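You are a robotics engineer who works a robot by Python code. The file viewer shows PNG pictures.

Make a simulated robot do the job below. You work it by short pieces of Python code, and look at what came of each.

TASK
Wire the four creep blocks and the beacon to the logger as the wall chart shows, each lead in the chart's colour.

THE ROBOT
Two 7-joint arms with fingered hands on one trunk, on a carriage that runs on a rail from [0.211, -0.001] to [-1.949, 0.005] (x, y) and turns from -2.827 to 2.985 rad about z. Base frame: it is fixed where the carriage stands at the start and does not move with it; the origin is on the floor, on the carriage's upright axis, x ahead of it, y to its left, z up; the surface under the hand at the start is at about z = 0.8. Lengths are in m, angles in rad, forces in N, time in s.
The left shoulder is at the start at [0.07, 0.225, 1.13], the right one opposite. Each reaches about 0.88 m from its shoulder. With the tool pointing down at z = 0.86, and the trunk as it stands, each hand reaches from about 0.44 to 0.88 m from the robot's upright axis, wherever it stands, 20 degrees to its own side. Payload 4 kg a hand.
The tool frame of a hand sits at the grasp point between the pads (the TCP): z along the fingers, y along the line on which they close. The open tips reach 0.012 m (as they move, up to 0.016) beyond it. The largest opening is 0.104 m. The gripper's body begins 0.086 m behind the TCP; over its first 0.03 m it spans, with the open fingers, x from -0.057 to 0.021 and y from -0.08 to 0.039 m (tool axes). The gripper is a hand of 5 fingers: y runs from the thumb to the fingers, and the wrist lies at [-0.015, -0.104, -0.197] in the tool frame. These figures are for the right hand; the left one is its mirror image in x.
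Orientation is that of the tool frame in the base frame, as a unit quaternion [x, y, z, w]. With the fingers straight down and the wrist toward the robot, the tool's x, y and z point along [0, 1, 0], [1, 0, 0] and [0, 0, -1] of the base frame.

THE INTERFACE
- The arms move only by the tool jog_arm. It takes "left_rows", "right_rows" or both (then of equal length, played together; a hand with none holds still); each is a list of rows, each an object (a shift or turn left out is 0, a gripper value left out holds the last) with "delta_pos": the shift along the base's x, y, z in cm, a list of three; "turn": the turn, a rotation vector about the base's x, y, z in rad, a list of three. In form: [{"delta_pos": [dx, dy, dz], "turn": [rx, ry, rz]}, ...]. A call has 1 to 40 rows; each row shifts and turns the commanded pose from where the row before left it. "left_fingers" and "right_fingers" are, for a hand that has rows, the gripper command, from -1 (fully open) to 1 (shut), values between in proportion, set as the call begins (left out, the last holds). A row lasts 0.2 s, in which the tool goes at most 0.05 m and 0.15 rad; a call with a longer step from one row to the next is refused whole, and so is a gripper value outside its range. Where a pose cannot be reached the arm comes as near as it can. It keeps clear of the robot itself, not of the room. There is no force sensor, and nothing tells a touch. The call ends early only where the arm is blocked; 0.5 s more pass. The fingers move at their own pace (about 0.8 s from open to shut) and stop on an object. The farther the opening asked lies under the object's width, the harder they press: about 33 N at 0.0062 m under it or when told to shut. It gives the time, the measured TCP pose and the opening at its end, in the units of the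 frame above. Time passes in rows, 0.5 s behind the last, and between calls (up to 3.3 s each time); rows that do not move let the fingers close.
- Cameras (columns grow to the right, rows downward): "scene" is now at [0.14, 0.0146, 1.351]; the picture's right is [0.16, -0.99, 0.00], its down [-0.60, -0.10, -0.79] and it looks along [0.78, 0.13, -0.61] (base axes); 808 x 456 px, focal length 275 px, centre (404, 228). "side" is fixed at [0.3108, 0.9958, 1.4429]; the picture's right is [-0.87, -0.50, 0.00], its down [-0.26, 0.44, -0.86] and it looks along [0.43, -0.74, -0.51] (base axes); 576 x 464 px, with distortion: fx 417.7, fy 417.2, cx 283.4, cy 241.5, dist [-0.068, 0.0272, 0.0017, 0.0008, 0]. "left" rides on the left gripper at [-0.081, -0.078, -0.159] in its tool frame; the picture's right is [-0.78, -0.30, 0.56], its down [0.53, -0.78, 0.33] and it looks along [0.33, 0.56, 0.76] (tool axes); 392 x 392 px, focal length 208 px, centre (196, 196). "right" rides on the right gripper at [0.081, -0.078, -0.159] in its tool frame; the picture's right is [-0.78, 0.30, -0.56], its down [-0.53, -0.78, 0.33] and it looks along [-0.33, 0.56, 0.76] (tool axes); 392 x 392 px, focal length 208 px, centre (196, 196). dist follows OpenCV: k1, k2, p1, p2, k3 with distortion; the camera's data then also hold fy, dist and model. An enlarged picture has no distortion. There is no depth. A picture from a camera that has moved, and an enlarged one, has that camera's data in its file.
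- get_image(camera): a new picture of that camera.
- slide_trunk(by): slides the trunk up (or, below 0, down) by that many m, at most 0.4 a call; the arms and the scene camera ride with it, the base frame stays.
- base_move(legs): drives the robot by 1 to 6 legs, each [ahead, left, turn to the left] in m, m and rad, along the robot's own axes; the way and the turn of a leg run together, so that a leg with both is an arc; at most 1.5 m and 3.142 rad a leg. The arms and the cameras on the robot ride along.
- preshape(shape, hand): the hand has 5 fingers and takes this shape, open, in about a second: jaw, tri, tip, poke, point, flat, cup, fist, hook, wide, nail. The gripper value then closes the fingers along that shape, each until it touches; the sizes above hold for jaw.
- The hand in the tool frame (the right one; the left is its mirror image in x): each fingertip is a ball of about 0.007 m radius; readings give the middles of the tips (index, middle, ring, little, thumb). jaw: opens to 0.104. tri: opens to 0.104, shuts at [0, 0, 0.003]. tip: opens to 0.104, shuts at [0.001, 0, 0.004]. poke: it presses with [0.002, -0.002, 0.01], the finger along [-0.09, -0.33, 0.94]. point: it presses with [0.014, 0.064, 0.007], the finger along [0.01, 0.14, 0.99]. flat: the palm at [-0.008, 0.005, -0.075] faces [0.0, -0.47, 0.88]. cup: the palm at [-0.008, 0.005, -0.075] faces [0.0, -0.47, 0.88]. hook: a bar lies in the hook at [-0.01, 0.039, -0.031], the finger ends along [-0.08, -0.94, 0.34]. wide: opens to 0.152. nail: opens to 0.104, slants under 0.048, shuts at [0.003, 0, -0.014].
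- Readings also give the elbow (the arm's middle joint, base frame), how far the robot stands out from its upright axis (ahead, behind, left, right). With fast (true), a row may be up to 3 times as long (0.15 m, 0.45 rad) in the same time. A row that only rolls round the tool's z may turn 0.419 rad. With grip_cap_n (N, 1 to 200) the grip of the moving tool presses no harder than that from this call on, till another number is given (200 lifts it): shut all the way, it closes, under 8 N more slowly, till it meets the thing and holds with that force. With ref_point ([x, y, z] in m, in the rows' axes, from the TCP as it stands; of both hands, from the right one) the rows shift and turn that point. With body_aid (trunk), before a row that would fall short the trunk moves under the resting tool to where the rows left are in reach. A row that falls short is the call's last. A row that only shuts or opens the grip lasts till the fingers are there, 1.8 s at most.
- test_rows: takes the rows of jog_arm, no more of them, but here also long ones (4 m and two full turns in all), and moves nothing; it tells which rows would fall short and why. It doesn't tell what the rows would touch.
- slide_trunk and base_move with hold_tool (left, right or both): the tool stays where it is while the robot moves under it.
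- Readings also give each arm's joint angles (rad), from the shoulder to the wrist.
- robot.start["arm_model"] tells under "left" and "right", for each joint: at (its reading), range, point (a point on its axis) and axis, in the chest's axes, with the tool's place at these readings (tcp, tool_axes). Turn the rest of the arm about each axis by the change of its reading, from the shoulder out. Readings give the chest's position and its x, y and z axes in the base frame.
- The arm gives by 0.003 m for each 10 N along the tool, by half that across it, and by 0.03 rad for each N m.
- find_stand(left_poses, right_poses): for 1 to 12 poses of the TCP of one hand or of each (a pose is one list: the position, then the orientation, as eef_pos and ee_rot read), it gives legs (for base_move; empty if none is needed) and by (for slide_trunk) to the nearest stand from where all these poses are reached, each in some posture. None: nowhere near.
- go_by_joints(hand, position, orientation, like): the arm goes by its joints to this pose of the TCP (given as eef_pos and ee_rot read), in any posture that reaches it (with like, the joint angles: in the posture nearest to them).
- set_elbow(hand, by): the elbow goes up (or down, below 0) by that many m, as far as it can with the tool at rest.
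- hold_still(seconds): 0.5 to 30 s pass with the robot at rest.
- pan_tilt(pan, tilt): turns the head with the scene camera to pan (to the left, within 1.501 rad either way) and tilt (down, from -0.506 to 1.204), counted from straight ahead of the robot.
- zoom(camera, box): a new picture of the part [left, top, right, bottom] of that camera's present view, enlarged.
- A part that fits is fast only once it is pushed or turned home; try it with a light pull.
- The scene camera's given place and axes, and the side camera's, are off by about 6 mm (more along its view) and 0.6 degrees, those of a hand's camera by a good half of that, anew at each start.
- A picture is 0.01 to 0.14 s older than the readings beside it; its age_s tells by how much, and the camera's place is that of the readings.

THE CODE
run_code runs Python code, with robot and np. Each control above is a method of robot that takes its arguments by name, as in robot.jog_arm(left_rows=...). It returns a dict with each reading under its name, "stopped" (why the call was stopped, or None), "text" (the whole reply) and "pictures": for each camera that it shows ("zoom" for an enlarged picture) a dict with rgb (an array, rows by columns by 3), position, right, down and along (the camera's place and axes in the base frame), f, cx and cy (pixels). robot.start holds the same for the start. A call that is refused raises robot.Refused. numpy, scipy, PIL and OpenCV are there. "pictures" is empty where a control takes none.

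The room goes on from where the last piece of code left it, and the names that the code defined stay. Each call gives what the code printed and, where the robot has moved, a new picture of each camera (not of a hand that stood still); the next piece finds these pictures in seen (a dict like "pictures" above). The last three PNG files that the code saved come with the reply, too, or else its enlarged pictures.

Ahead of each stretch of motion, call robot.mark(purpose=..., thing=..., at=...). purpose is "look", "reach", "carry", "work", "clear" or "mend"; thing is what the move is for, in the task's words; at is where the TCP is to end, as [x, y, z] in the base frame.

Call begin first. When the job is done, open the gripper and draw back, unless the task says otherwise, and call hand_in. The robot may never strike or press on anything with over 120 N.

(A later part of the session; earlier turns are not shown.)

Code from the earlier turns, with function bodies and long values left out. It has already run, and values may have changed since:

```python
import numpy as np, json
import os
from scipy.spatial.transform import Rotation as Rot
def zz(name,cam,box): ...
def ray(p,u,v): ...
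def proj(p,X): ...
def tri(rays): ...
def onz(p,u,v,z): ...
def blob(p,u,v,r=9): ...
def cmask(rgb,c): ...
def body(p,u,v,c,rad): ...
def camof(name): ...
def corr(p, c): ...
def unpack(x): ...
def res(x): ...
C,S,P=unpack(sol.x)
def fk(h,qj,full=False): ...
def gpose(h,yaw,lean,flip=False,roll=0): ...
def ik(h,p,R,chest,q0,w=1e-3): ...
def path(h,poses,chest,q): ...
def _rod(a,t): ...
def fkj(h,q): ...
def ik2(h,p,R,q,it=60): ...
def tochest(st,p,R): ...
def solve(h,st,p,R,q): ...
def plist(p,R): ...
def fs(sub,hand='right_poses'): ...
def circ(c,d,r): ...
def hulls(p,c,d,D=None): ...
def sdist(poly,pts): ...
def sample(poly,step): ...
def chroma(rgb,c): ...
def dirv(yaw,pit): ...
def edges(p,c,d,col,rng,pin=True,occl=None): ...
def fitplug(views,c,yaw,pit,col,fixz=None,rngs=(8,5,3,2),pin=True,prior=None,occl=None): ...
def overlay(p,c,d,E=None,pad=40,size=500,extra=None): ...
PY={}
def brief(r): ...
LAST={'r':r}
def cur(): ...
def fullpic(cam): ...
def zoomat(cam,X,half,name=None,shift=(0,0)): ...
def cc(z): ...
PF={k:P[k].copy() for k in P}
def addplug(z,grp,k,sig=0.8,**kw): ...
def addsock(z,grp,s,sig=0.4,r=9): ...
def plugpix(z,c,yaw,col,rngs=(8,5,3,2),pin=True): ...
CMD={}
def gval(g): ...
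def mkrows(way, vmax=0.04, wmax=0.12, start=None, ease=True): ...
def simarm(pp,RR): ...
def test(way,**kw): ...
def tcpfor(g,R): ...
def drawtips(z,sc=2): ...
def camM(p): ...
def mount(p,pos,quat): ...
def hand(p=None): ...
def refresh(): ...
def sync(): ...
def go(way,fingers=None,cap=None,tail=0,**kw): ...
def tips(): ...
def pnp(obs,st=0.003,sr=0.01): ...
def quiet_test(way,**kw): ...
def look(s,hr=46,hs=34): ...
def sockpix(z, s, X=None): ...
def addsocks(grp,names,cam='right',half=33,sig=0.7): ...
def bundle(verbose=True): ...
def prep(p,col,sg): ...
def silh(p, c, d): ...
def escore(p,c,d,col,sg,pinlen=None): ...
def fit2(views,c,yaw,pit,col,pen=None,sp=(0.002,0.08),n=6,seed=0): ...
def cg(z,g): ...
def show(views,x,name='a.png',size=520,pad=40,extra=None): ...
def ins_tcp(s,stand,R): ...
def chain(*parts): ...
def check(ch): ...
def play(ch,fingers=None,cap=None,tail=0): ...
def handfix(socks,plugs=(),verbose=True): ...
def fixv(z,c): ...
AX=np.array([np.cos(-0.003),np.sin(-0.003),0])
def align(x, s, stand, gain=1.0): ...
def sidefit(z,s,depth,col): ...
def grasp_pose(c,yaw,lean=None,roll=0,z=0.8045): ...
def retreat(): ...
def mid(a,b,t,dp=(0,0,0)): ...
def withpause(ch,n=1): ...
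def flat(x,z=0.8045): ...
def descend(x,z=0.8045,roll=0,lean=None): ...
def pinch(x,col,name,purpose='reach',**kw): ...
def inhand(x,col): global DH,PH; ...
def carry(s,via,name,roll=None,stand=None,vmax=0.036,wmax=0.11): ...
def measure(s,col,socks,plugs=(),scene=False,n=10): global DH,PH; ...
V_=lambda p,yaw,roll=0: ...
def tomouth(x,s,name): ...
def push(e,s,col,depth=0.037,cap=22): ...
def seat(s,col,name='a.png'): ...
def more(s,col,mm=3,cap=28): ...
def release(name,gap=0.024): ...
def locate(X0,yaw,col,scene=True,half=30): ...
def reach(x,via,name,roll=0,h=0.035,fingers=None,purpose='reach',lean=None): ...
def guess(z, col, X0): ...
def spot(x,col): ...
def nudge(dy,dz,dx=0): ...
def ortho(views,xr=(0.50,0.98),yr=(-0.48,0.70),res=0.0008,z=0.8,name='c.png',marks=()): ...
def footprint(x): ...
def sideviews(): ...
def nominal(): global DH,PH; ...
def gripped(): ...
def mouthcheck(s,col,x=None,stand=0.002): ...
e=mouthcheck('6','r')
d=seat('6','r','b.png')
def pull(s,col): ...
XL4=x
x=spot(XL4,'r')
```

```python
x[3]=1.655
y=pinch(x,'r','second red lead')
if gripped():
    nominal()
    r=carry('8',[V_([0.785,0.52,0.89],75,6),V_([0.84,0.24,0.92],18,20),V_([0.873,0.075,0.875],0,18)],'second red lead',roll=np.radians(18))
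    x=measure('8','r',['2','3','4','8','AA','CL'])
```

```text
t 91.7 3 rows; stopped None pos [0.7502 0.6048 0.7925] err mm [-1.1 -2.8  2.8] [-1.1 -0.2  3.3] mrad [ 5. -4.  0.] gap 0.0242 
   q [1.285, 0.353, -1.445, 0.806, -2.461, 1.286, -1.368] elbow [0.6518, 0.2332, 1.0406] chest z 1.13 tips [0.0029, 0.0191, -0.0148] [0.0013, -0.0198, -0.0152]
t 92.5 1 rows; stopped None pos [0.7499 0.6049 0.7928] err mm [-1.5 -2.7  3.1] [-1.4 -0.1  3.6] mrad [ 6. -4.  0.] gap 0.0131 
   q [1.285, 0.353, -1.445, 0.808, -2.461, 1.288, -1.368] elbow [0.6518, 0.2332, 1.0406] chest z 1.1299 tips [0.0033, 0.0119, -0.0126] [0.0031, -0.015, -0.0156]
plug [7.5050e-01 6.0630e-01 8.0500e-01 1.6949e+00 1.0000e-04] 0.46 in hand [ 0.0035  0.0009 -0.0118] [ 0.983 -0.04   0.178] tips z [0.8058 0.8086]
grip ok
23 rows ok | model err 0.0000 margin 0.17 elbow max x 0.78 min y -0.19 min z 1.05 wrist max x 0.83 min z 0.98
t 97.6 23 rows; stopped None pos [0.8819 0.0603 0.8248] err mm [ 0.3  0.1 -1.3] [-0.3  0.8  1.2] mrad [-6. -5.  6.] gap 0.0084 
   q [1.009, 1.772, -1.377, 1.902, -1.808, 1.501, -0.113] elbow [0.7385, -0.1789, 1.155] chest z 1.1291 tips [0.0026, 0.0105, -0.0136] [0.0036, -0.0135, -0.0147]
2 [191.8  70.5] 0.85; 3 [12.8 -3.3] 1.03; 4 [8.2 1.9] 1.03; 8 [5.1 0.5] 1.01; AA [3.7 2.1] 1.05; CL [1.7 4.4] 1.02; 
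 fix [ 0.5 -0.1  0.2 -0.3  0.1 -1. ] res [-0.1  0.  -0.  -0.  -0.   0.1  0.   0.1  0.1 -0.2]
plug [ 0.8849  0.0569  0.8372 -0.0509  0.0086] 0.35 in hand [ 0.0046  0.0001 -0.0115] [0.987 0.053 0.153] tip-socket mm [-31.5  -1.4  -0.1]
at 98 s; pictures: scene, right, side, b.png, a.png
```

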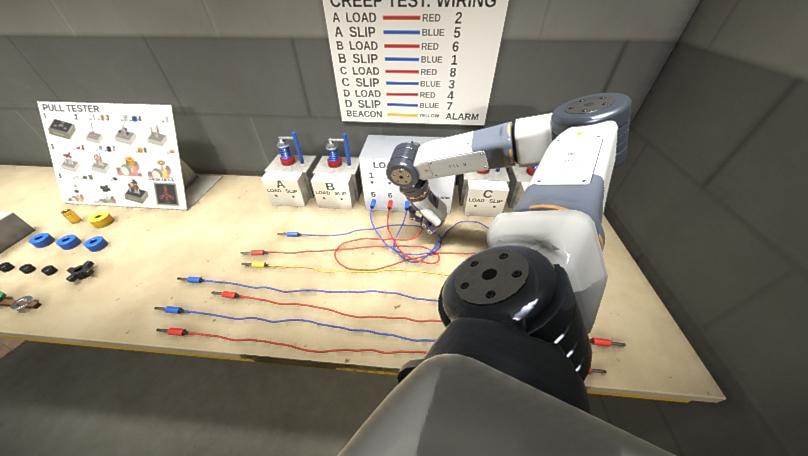

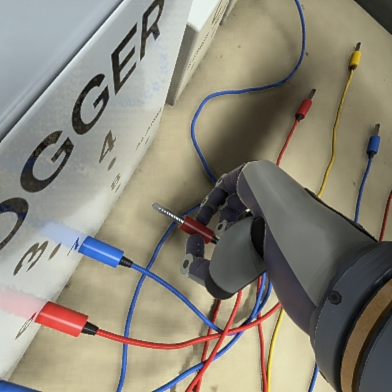

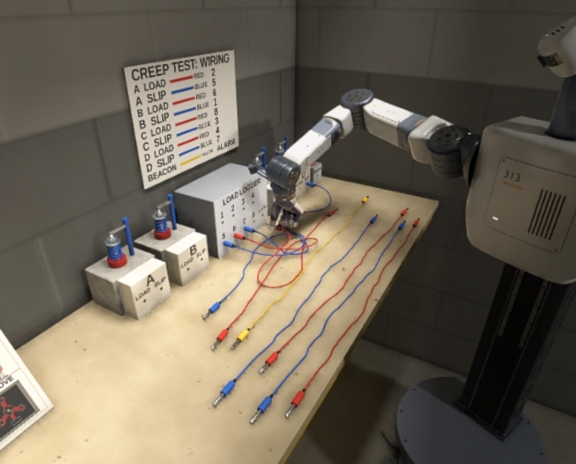

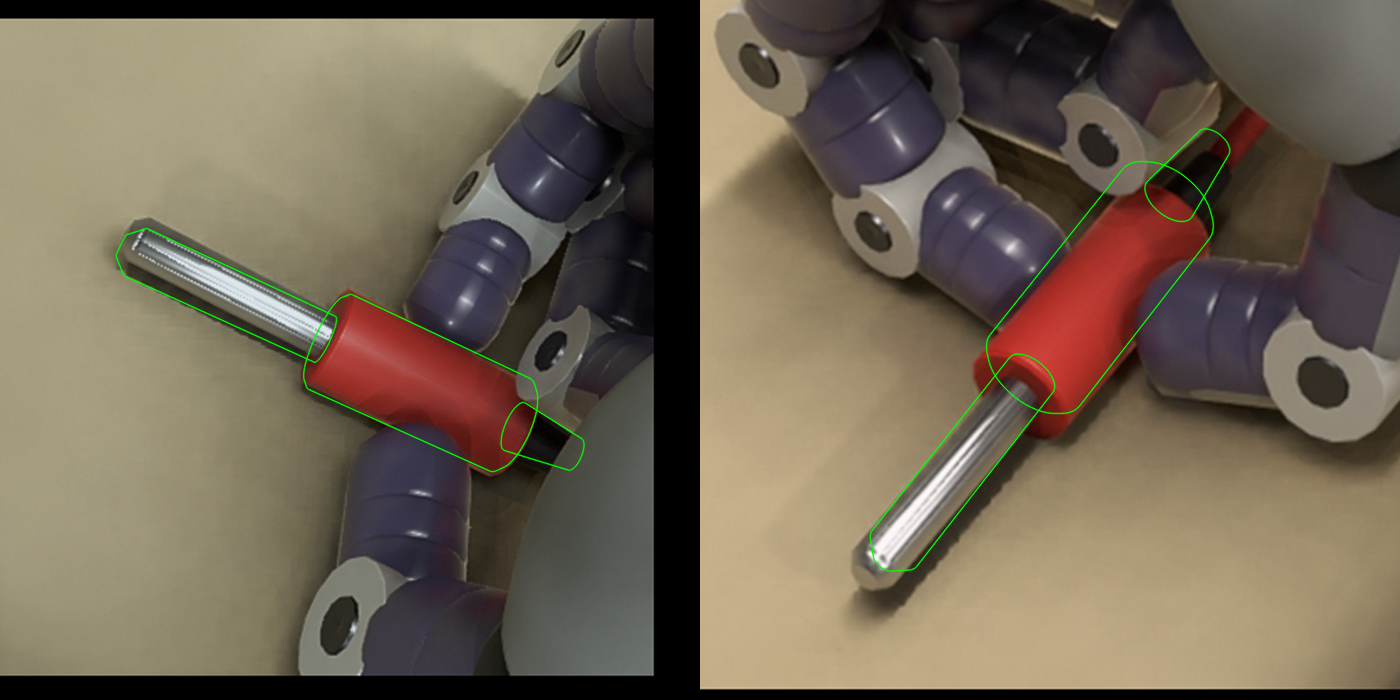

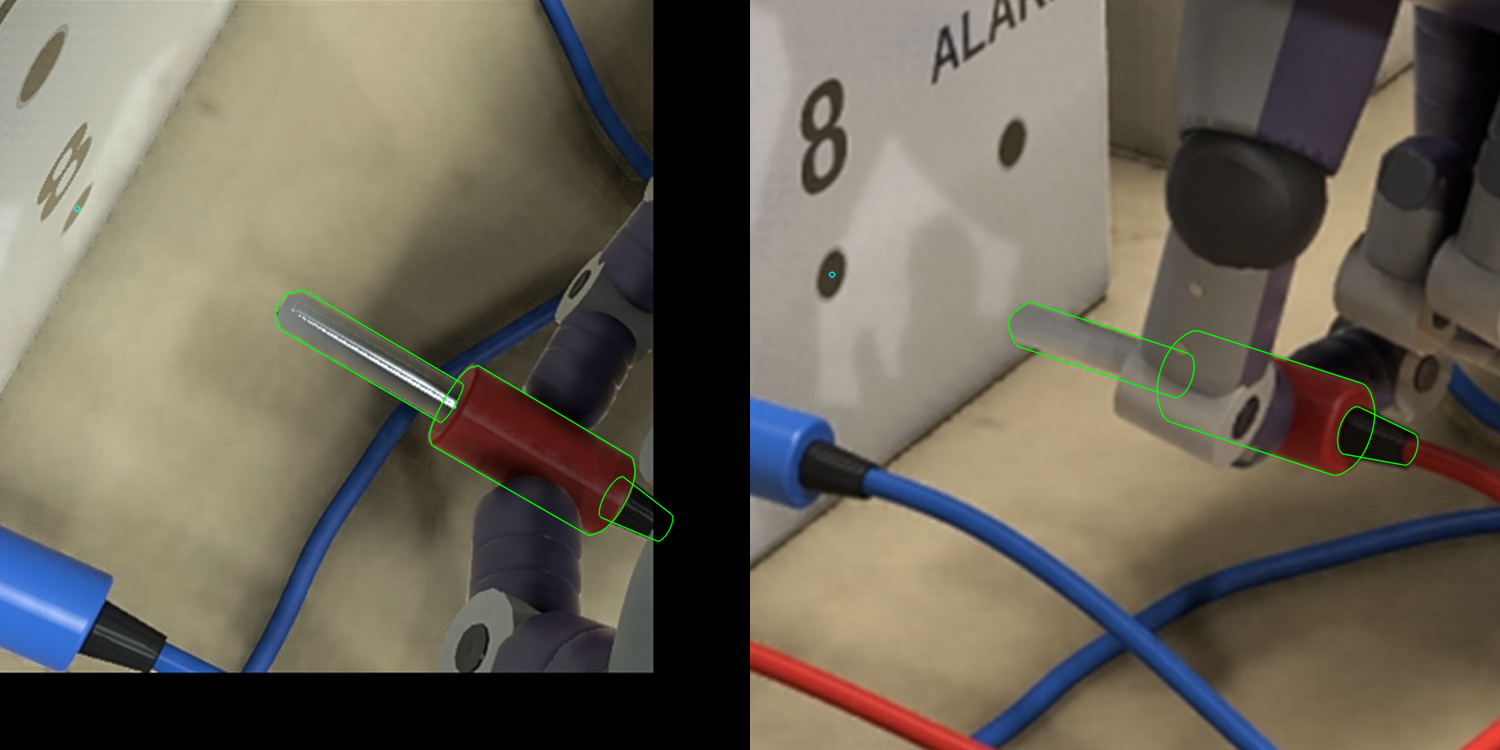

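```python
def insert(x,s,col,name):
    tomouth(x,s,name);e=mouthcheck(s,col);os.replace('a.png','c.png')
    if np.hypot(*e[1:])>1.3e-3 and np.hypot(*e[1:])<3e-3:
        nudge(-e[1]*800,-e[2]*950);e=mouthcheck(s,col);os.replace('a.png','c.png')
    if np.hypot(*e[1:])>1.3e-3: print('NOT ALIGNED');return e
    d=push(e,s,col,depth=0.0395,cap=26)
    if 26<d<=30: d=more(s,col)
    if d>30: d=pull(s,col)
    return e
e=insert(x,'8','r','second red lead')
```

```text
t 98.7 3 rows; stopped None pos [0.9113 0.0587 0.8255] err mm [ 1.5 -0.6 -1.1] [0.6 0.5 0.3] mrad [-8. -4.  1.] gap 0.0083 
   q [1.004, 1.751, -1.36, 1.796, -1.805, 1.487, -0.244] elbow [0.7455, -0.1761, 1.1542] chest z 1.129 tips [0.0026, 0.0105, -0.0136] [0.0036, -0.0135, -0.0147]
tip-socket mm [-1.6 -0.   0.4] least miss [-1.8 -0.2  0.3] yaw,pitch [-0.008  0.007] 0.27
t 100.8 9 rows; stopped None pos [0.9464 0.0587 0.8266] err mm [-4.7 -0.5  0.1] [-6.3  0.6  0.6] mrad [-10.  -2.  -0.] gap 0.0064 
   q [0.998, 1.702, -1.337, 1.646, -1.799, 1.485, -0.349] elbow [0.7525, -0.1644, 1.1461] chest z 1.1301 tips [0.0046, 0.0096, -0.0136] [0.0007, -0.0119, -0.0167]
depth mm 30.4 dz 0.3 yaw,pitch [ 0.003 -0.012] 0.18
t 101.7 2 rows; stopped None pos [0.9431 0.06   0.8278] err mm [1.7 0.7 1.3] [1.  0.9 0.7] mrad [-8. -6.  0.] gap 0.0068 
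   q [0.995, 1.712, -1.335, 1.67, -1.803, 1.482, -0.333] elbow [0.7504, -0.1693, 1.1503] chest z 1.1287 tips [0.0027, 0.0101, -0.0132] [0.0035, -0.0151, -0.0153]
depth mm 30.7 dz -0.3 yaw,pitch [-0.005  0.014] 0.18
at 102 s; pictures: scene, right, side, c.png, a.png, b.png
```

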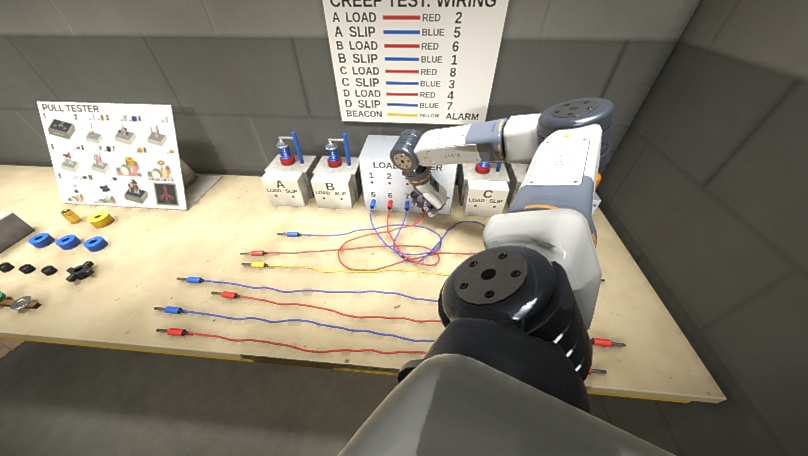

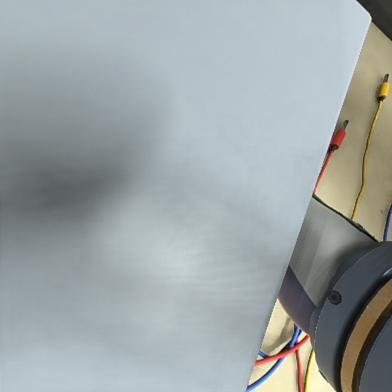

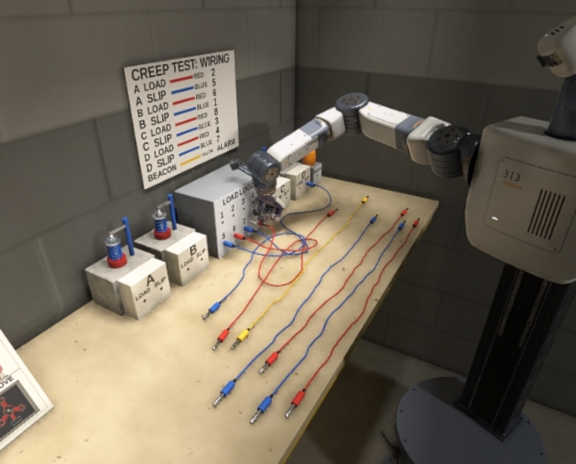

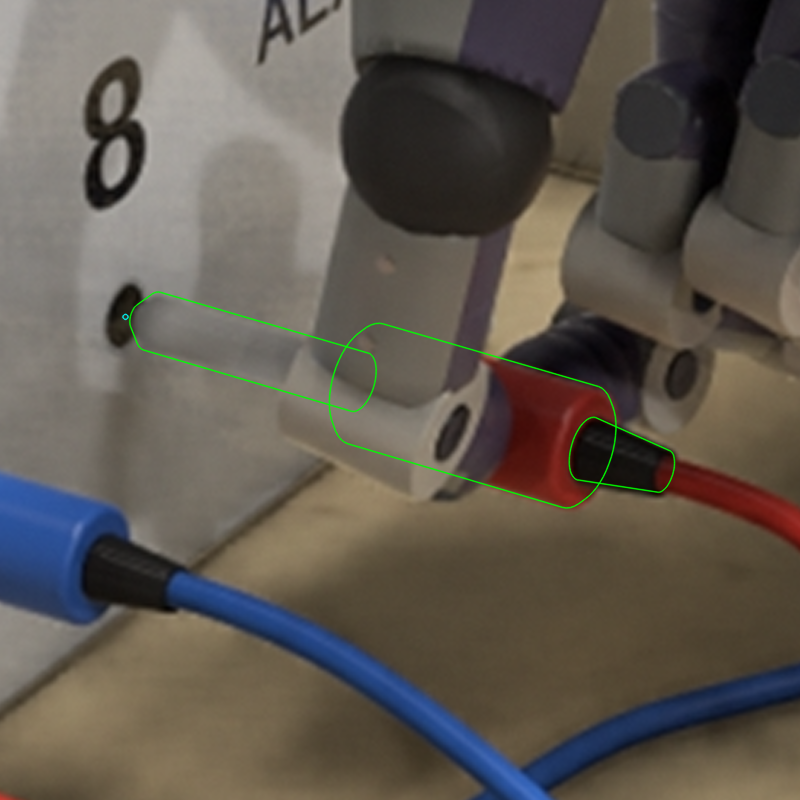

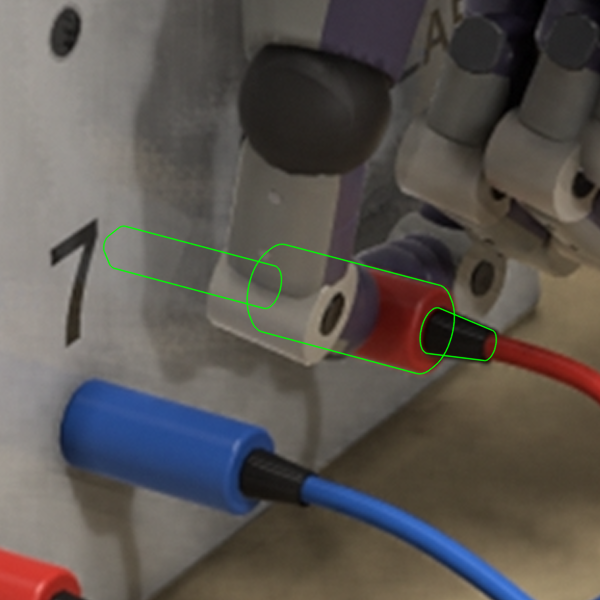

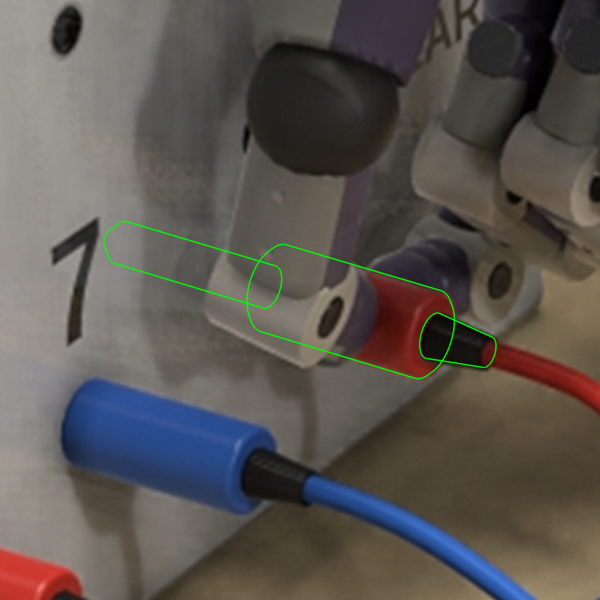

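```python
release('second red lead')
x=locate(PF['L5'],PY['L5'],'y');XL5=x
ortho([cg(zoomat('scene',np.array([0.75,0.5,0.8]),95),'scene1')],xr=(0.6,0.9),yr=(0.3,0.7),res=0.0004,name='a.png',z=0.803,marks=footprint(x))
```

```text
t 103.5 3 rows; stopped None pos [0.9284 0.0496 0.8523] err mm [ 1.2 -1.  -0.4] [-0.1 -0.3  0.2] mrad [-8. -5.  1.] gap 0.0247 
   q [1.082, 1.775, -1.365, 1.759, -1.796, 1.543, -0.323] elbow [0.7398, -0.1863, 1.1576] chest z 1.1295 tips [0.0019, 0.0193, -0.0138] [0.0032, -0.0199, -0.0151]
located [ 0.7238  0.46    0.8045  1.5902 -0.0017] 0.69
at 103 s; pictures: scene, right, side, c.png, a.png
```

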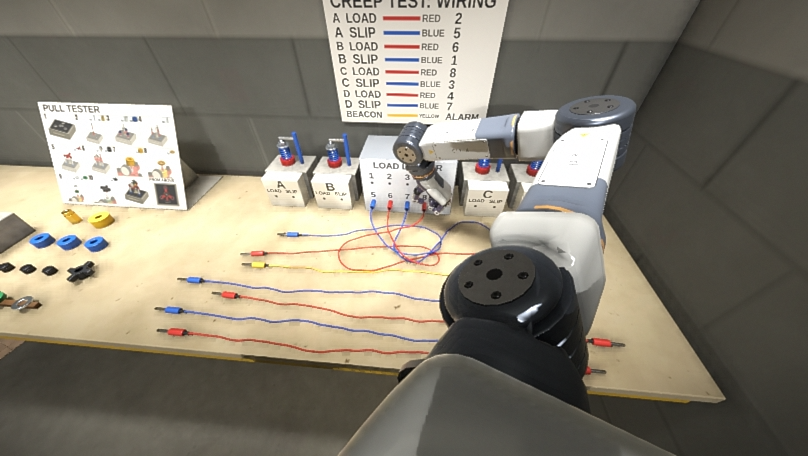

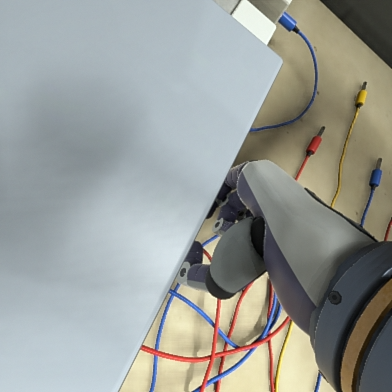

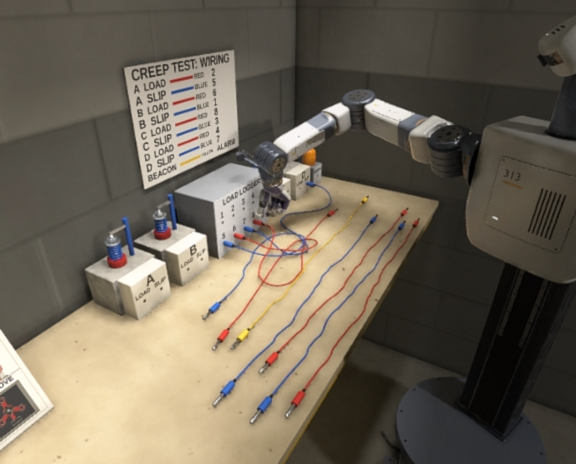

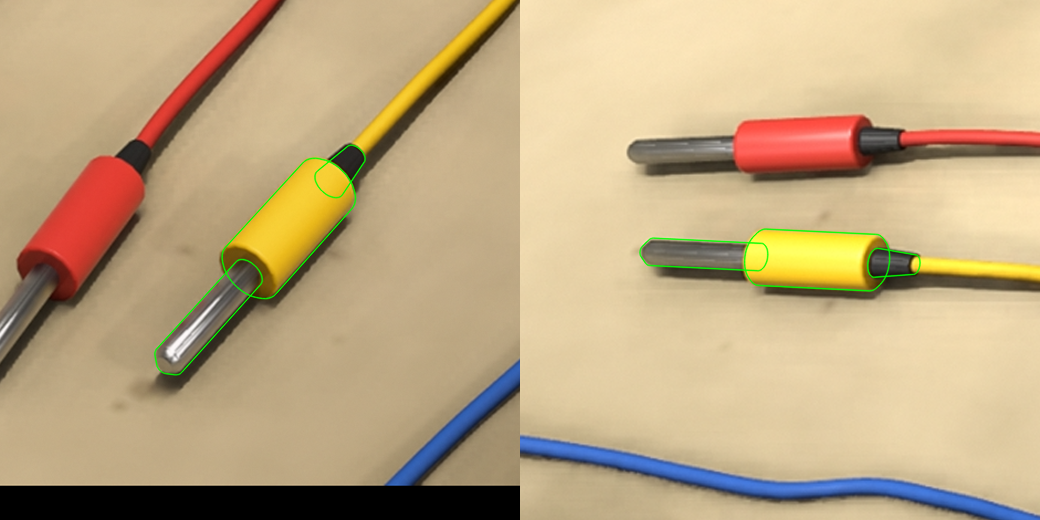

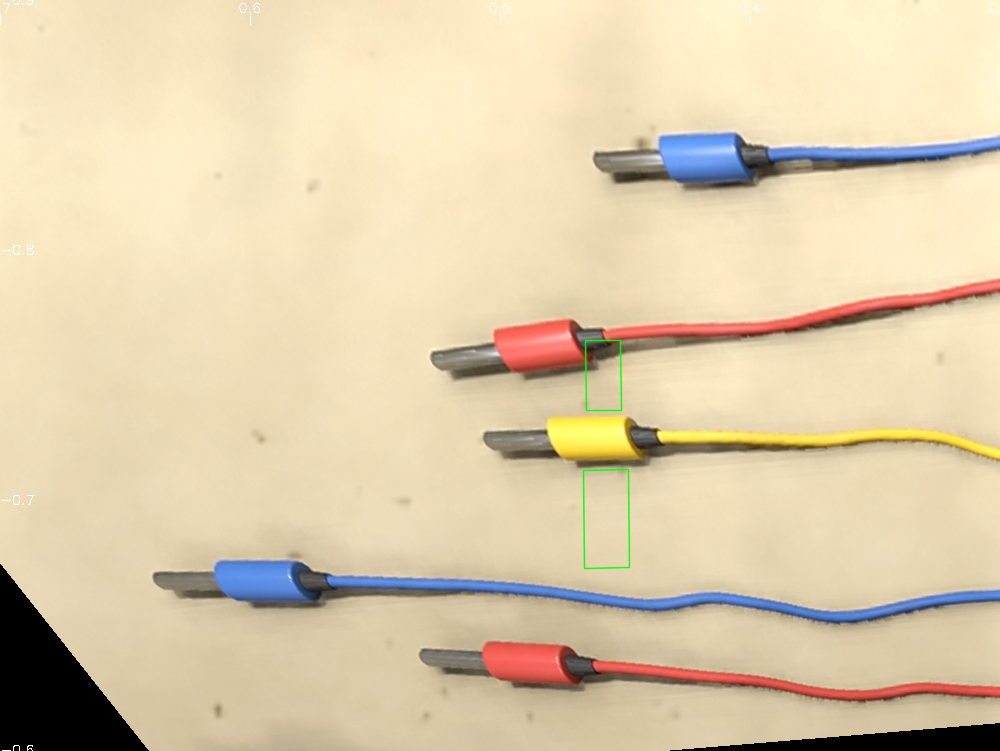

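```python
r=reach(XL5,[V_([0.88,0.16,0.895],15,20),V_([0.77,0.38,0.875],72,8)],'yellow lead',fingers=gval(0.020))
x=spot(XL5,'y')
```

```text
14 rows ok | model err 0.0000 margin 0.17 elbow max x 0.78 min y -0.19 min z 1.09 wrist max x 0.88 min z 1.02
t 106.7 14 rows; stopped None pos [0.7242 0.4572 0.826 ] err mm [-0.4 -0.9  1.3] [-1.3 -1.2  2.6] mrad [-1. -2.  6.] gap 0.0205 
   q [1.232, 0.803, -1.433, 1.66, -2.463, 1.637, -1.065] elbow [0.7459, 0.113, 1.0506] chest z 1.1316 tips [0.0025, 0.0167, -0.0142] [0.0031, -0.0186, -0.0148]
spot [7.2500e-01 4.5990e-01 8.0450e-01 1.6298e+00 1.0000e-04] 0.45
at 107 s; pictures: scene, right, side, a.png
```

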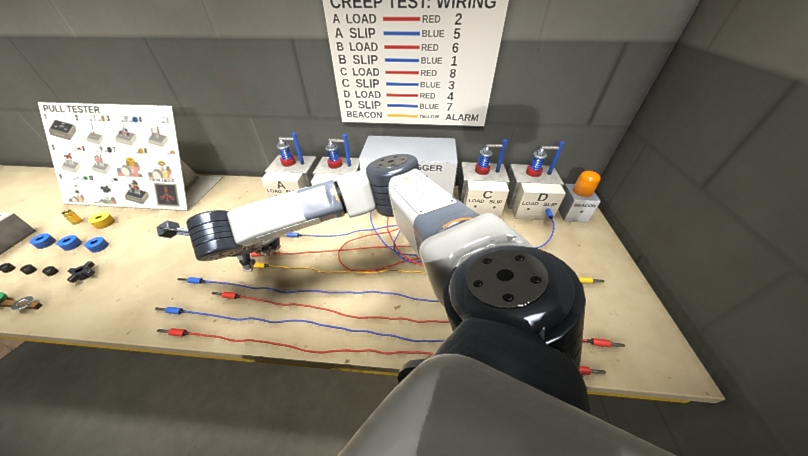

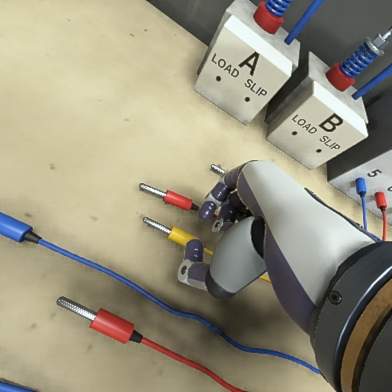

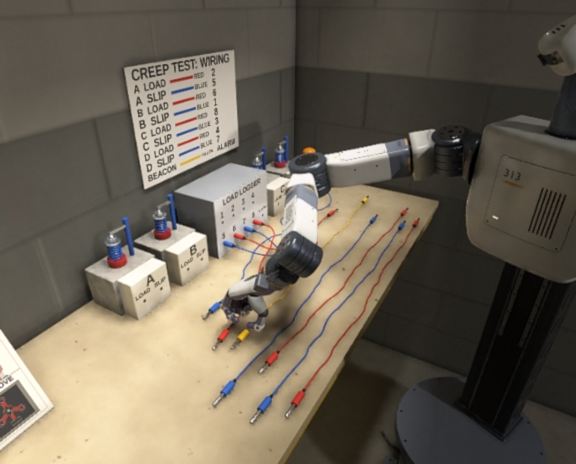

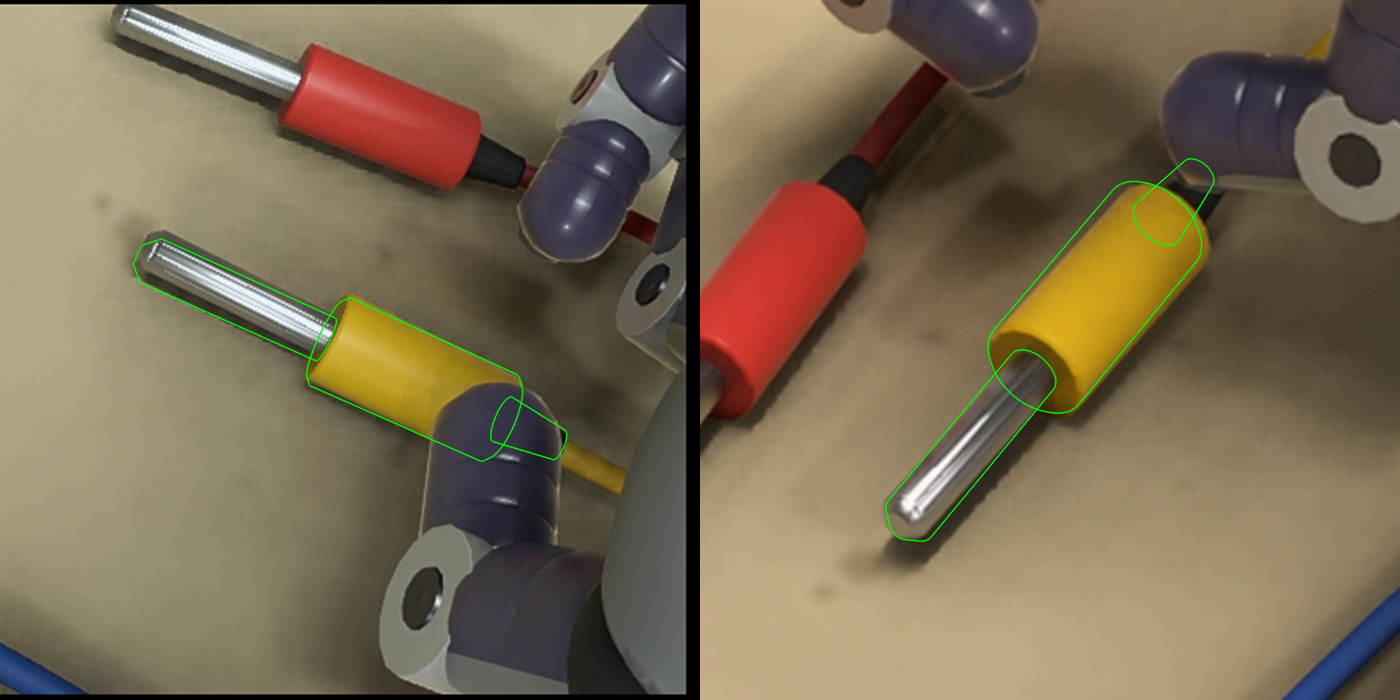

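```python
x[3]=1.595;x[0]-=0.0015
y=pinch(x,'y','yellow lead')
if gripped():
    nominal()
    r=carry('AA',[V_([0.735,0.39,0.885],78,6),V_([0.80,0.15,0.92],22,22),V_([0.87,0.02,0.875],0,18)],'yellow lead',roll=np.radians(18))
    x=measure('AA','y',['3','4','AA','CL','CS'])
```

```text
t 107.8 3 rows; stopped None pos [0.7259 0.4588 0.7919] err mm [0.8 0.4 2.2] [0.2 0.3 3. ] mrad [ 2. -1. -3.] gap 0.0204 
   q [1.183, 0.782, -1.457, 1.607, -2.501, 1.574, -1.038] elbow [0.7418, 0.1134, 1.0375] chest z 1.1317 tips [0.0025, 0.0167, -0.0142] [0.0031, -0.0186, -0.0148]
t 108.8 1 rows; stopped None pos [0.7256 0.4586 0.7917] err mm [0.5 0.2 2. ] [0.4 0.6 2.7] mrad [3. 0. 7.] gap 0.0129 
   q [1.183, 0.785, -1.457, 1.611, -2.505, 1.567, -1.042] elbow [0.7407, 0.1159, 1.0398] chest z 1.1316 tips [0.0027, 0.0116, -0.0135] [0.0028, -0.0157, -0.0161]
plug [ 0.726   0.4588  0.805   1.6411 -0.    ] 0.46 in hand [ 0.0026  0.0004 -0.0131] [ 0.984 -0.039  0.177] tips z [0.8054 0.808 ]
grip ok
22 rows ok | model err 0.0000 margin 0.20 elbow max x 0.78 min y -0.23 min z 1.05 wrist max x 0.83 min z 0.98
t 113.6 22 rows; stopped None pos [0.8823 0.0089 0.8279] err mm [ 0.9 -1.2  1.8] [-0.1  0.1  0.6] mrad [-1. -3. -0.] gap 0.009 
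   q [1.07, 1.902, -1.499, 1.944, -1.815, 1.419, -0.185] elbow [0.7176, -0.2171, 1.176] chest z 1.1313 tips [0.0045, 0.0111, -0.0133] [0.0035, -0.0142, -0.0155]
3 [156.4  72. ] 0.62; 4 [9.  2.4] 1.06; AA [6.6 0.4] 1.02; CL [ 6.7 -0.9] 1.05; CS [ 6.6 -1.2] 1.07; 
 fix [-0.3 -1.1 -0.4 -0.9 -0.1  0.4] res [ 0.  -0.1 -0.1 -0.  -0.2  0.2 -0.1 -0. ]
plug [0.8839 0.0047 0.8389 0.0327 0.0423] 0.36 in hand [ 0.0029  0.0007 -0.012 ] [ 0.988 -0.042  0.147] tip-socket mm [-32.3   0.2   3.1]
at 117 s; pictures: scene, right, side, b.png, a.png
```

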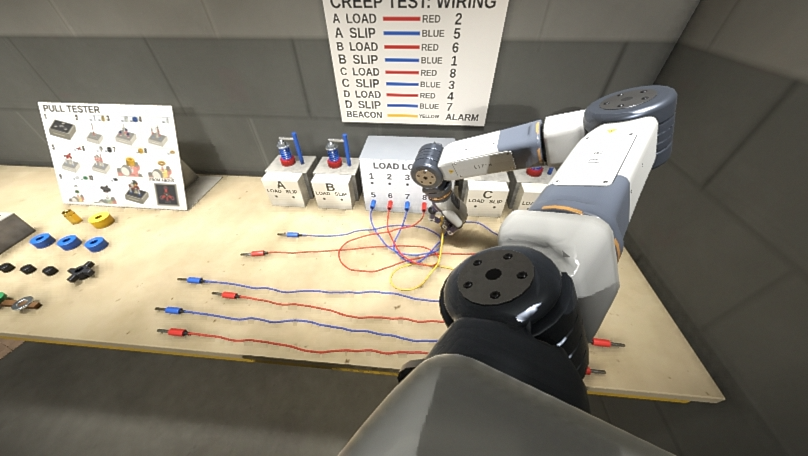

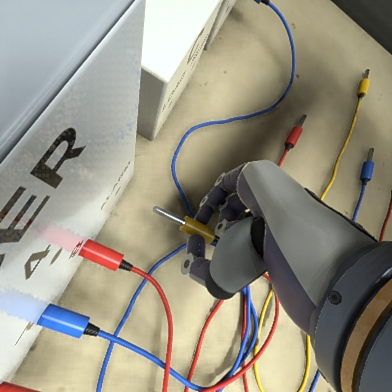

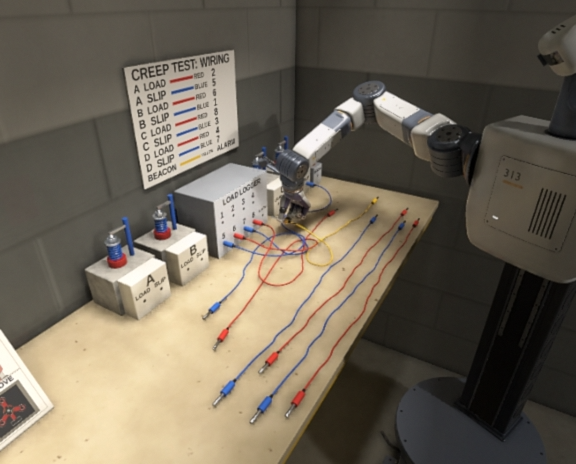

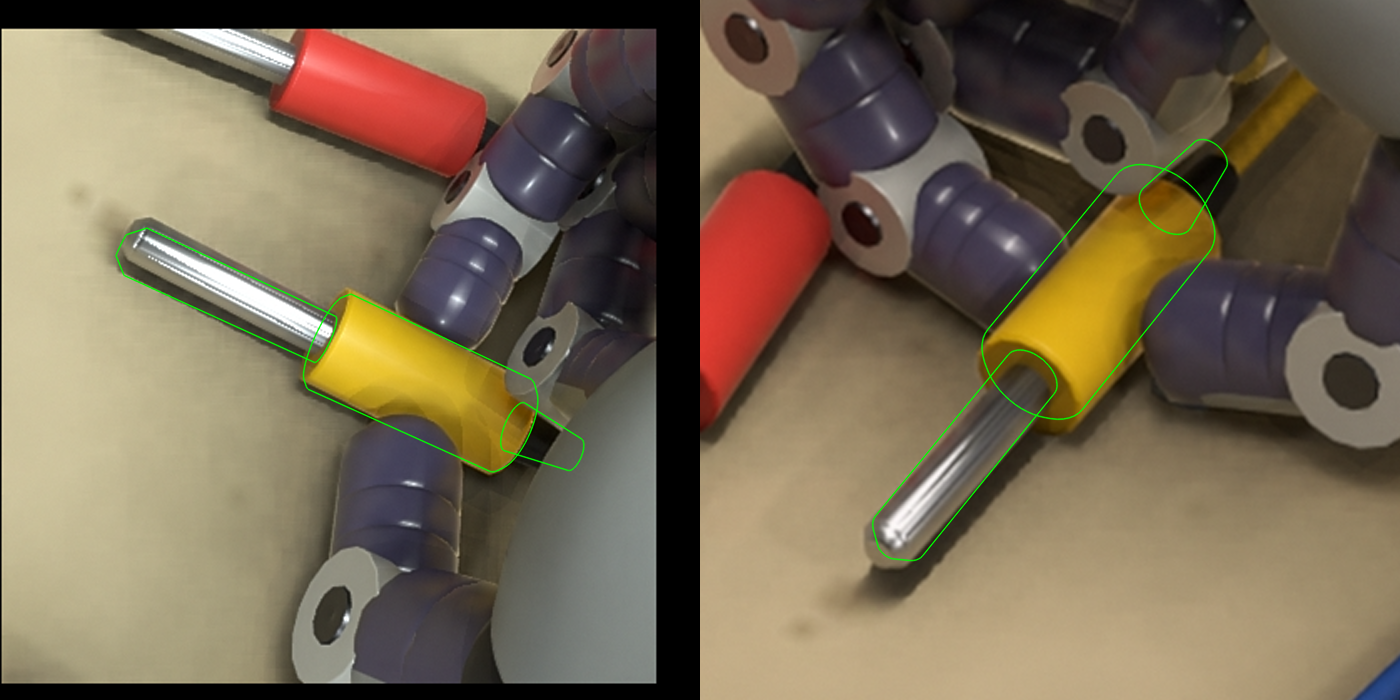

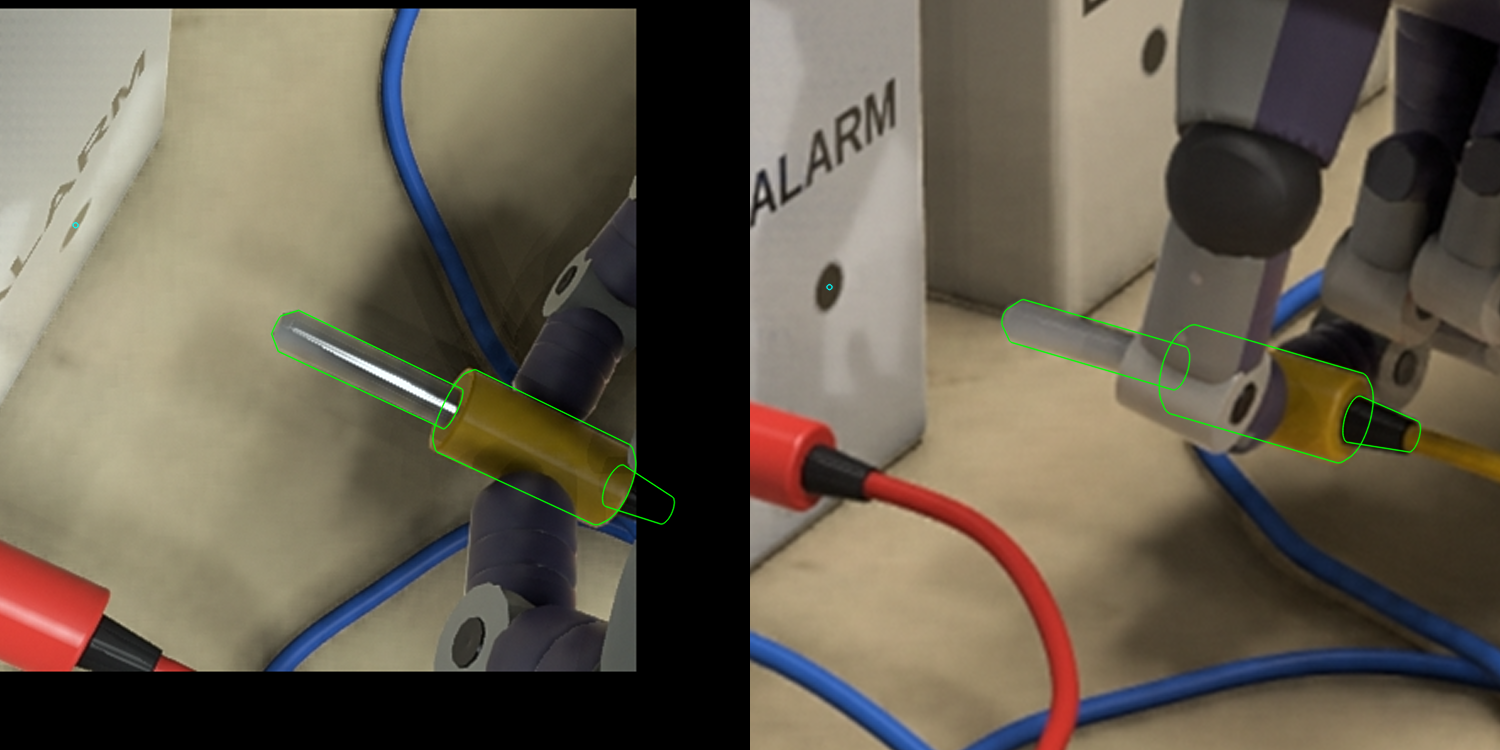

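```python
x=measure('AA','y',['4','AA','CL','CS'])
e=insert(x,'AA','y','yellow lead')
```

```text
4 [9.  2.4] 1.06; AA [6.6 0.4] 1.02; CL [ 6.7 -0.9] 1.06; CS [ 6.6 -1.2] 1.07; 
 fix [-0.3 -1.1 -0.4 -0.9 -0.1  0.4] res [ 0.  -0.1 -0.1 -0.  -0.1  0.2 -0.1 -0. ]
plug [0.884  0.0047 0.8388 0.0299 0.0471] 0.35 in hand [ 0.0029  0.0008 -0.012 ] [ 0.989 -0.041  0.142] tip-socket mm [-32.3   0.    3.2]
t 118.1 3 rows; stopped None pos [0.9106 0.0118 0.826 ] err mm [0.4 0.2 0.9] [0.4 0.6 1.3] mrad [-8. -2.  3.] gap 0.009 
   q [1.068, 1.841, -1.47, 1.789, -1.747, 1.452, -0.279] elbow [0.7273, -0.2039, 1.1684] chest z 1.1313 tips [0.0045, 0.0111, -0.0133] [0.0035, -0.0142, -0.0155]
tip-socket mm [-2.1  0.9 -1.8] least miss [-2.1  1.  -1.7] yaw,pitch [ 0.002 -0.013] 0.27
t 119.4 1 rows; stopped None pos [0.9117 0.012  0.8275] err mm [1.5 1.2 0.8] [0.2 1.6 2. ] mrad [-8. -2.  3.] gap 0.009 
   q [1.07, 1.845, -1.468, 1.791, -1.747, 1.454, -0.279] elbow [0.7288, -0.2033, 1.1682] chest z 1.1313 tips [0.0045, 0.0111, -0.0133] [0.0035, -0.0142, -0.0155]
tip-socket mm [-1.9  0.6 -1.2] least miss [-2.   0.7 -1.1] yaw,pitch [ 0.003 -0.018] 0.28
NOT ALIGNED
at 119 s; pictures: scene, right, side, c.png
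```

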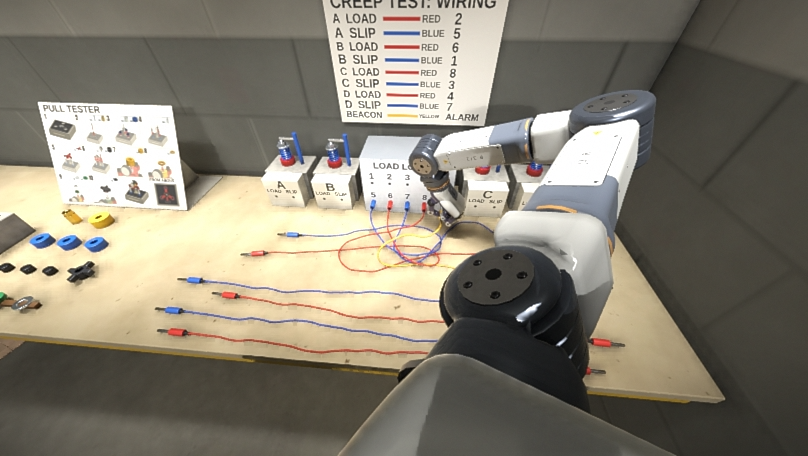

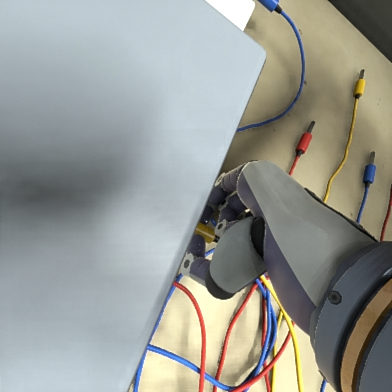

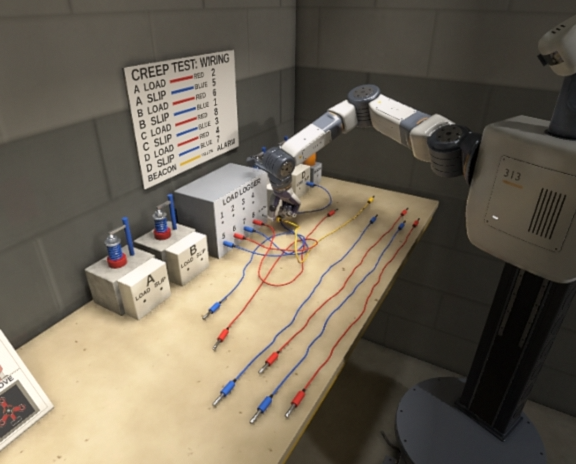

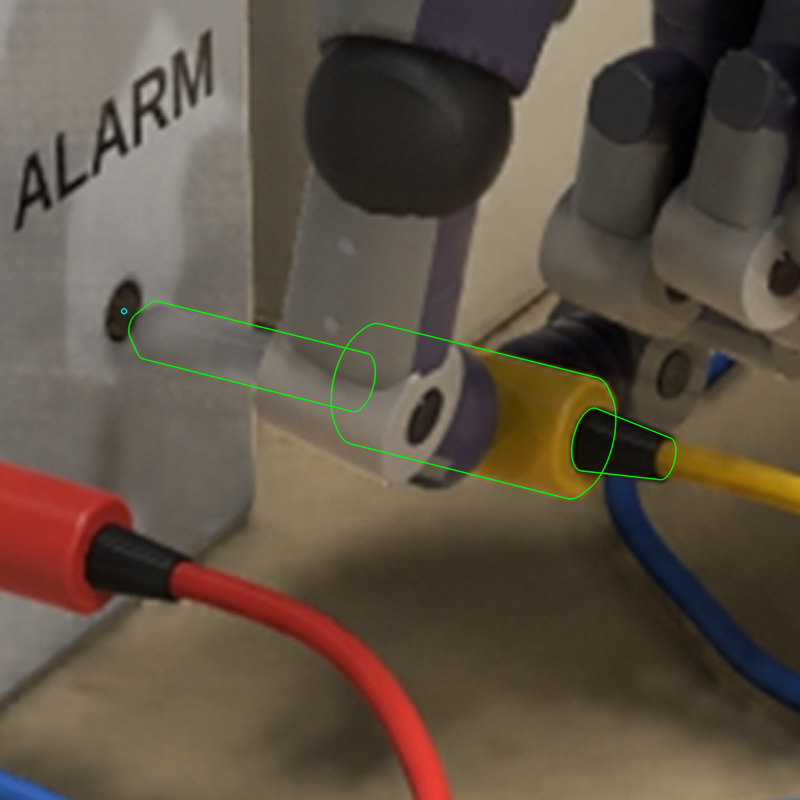

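```python
Q=Rot.from_rotvec([0,-0.02,0]).as_matrix();c=S['AA']-0.047*AX
play(chain(([(c+Q@(CMD['p']-c)+[0,-0.0007,0.0002],Q@CMD['R'])],0.01)))
e=mouthcheck('AA','y');os.replace('a.png','c.png')
if np.hypot(*e[1:])<1.0e-3:
    d=push(e,'AA','y',depth=0.0395,cap=26)
    if 26<d<=30: d=more('AA','y')
    if d>30: d=pull('AA','y')
```

```text
t 120.1 1 rows; stopped None pos [0.9113 0.0111 0.8276] err mm [0.8 1.  0.8] [-1.   2.   1.3] mrad [-5. -1.  3.] gap 0.009 
   q [1.066, 1.852, -1.47, 1.808, -1.763, 1.442, -0.262] elbow [0.7259, -0.2062, 1.1691] chest z 1.1313 tips [0.0045, 0.0111, -0.0133] [0.0035, -0.0142, -0.0155]
tip-socket mm [-2.3 -0.1  0.1] least miss [-2.2 -0.1  0.1] yaw,pitch [ 0.002 -0.003] 0.29
t 122.3 9 rows; stopped None pos [0.9475 0.01   0.8274] err mm [-4.6  0.1  0.6] [-6.   0.8  0.8] mrad [-7.  1.  1.] gap 0.0069 
   q [1.056, 1.794, -1.447, 1.648, -1.747, 1.44, -0.367] elbow [0.7351, -0.1891, 1.1626] chest z 1.1308 tips [0.0028, 0.0096, -0.0143] [0.0013, -0.0125, -0.0156]
depth mm 30.8 dz 0.3 yaw,pitch [ 0.006 -0.016] 0.2
t 123.1 2 rows; stopped None pos [0.9437 0.0093 0.8261] err mm [ 1.1 -0.7 -0.7] [ 1.8 -0.1 -0.3] mrad [-6. -1.  2.] gap 0.0074 
   q [1.052, 1.806, -1.445, 1.672, -1.752, 1.438, -0.351] elbow [0.7362, -0.1931, 1.1651] chest z 1.1303 tips [0.0029, 0.01, -0.0132] [0.0031, -0.0141, -0.015]
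depth mm 31.0 dz -0.1 yaw,pitch [-0.004 -0.   ] 0.22
at 123 s; pictures: scene, right, side, c.png, a.png, b.png
```

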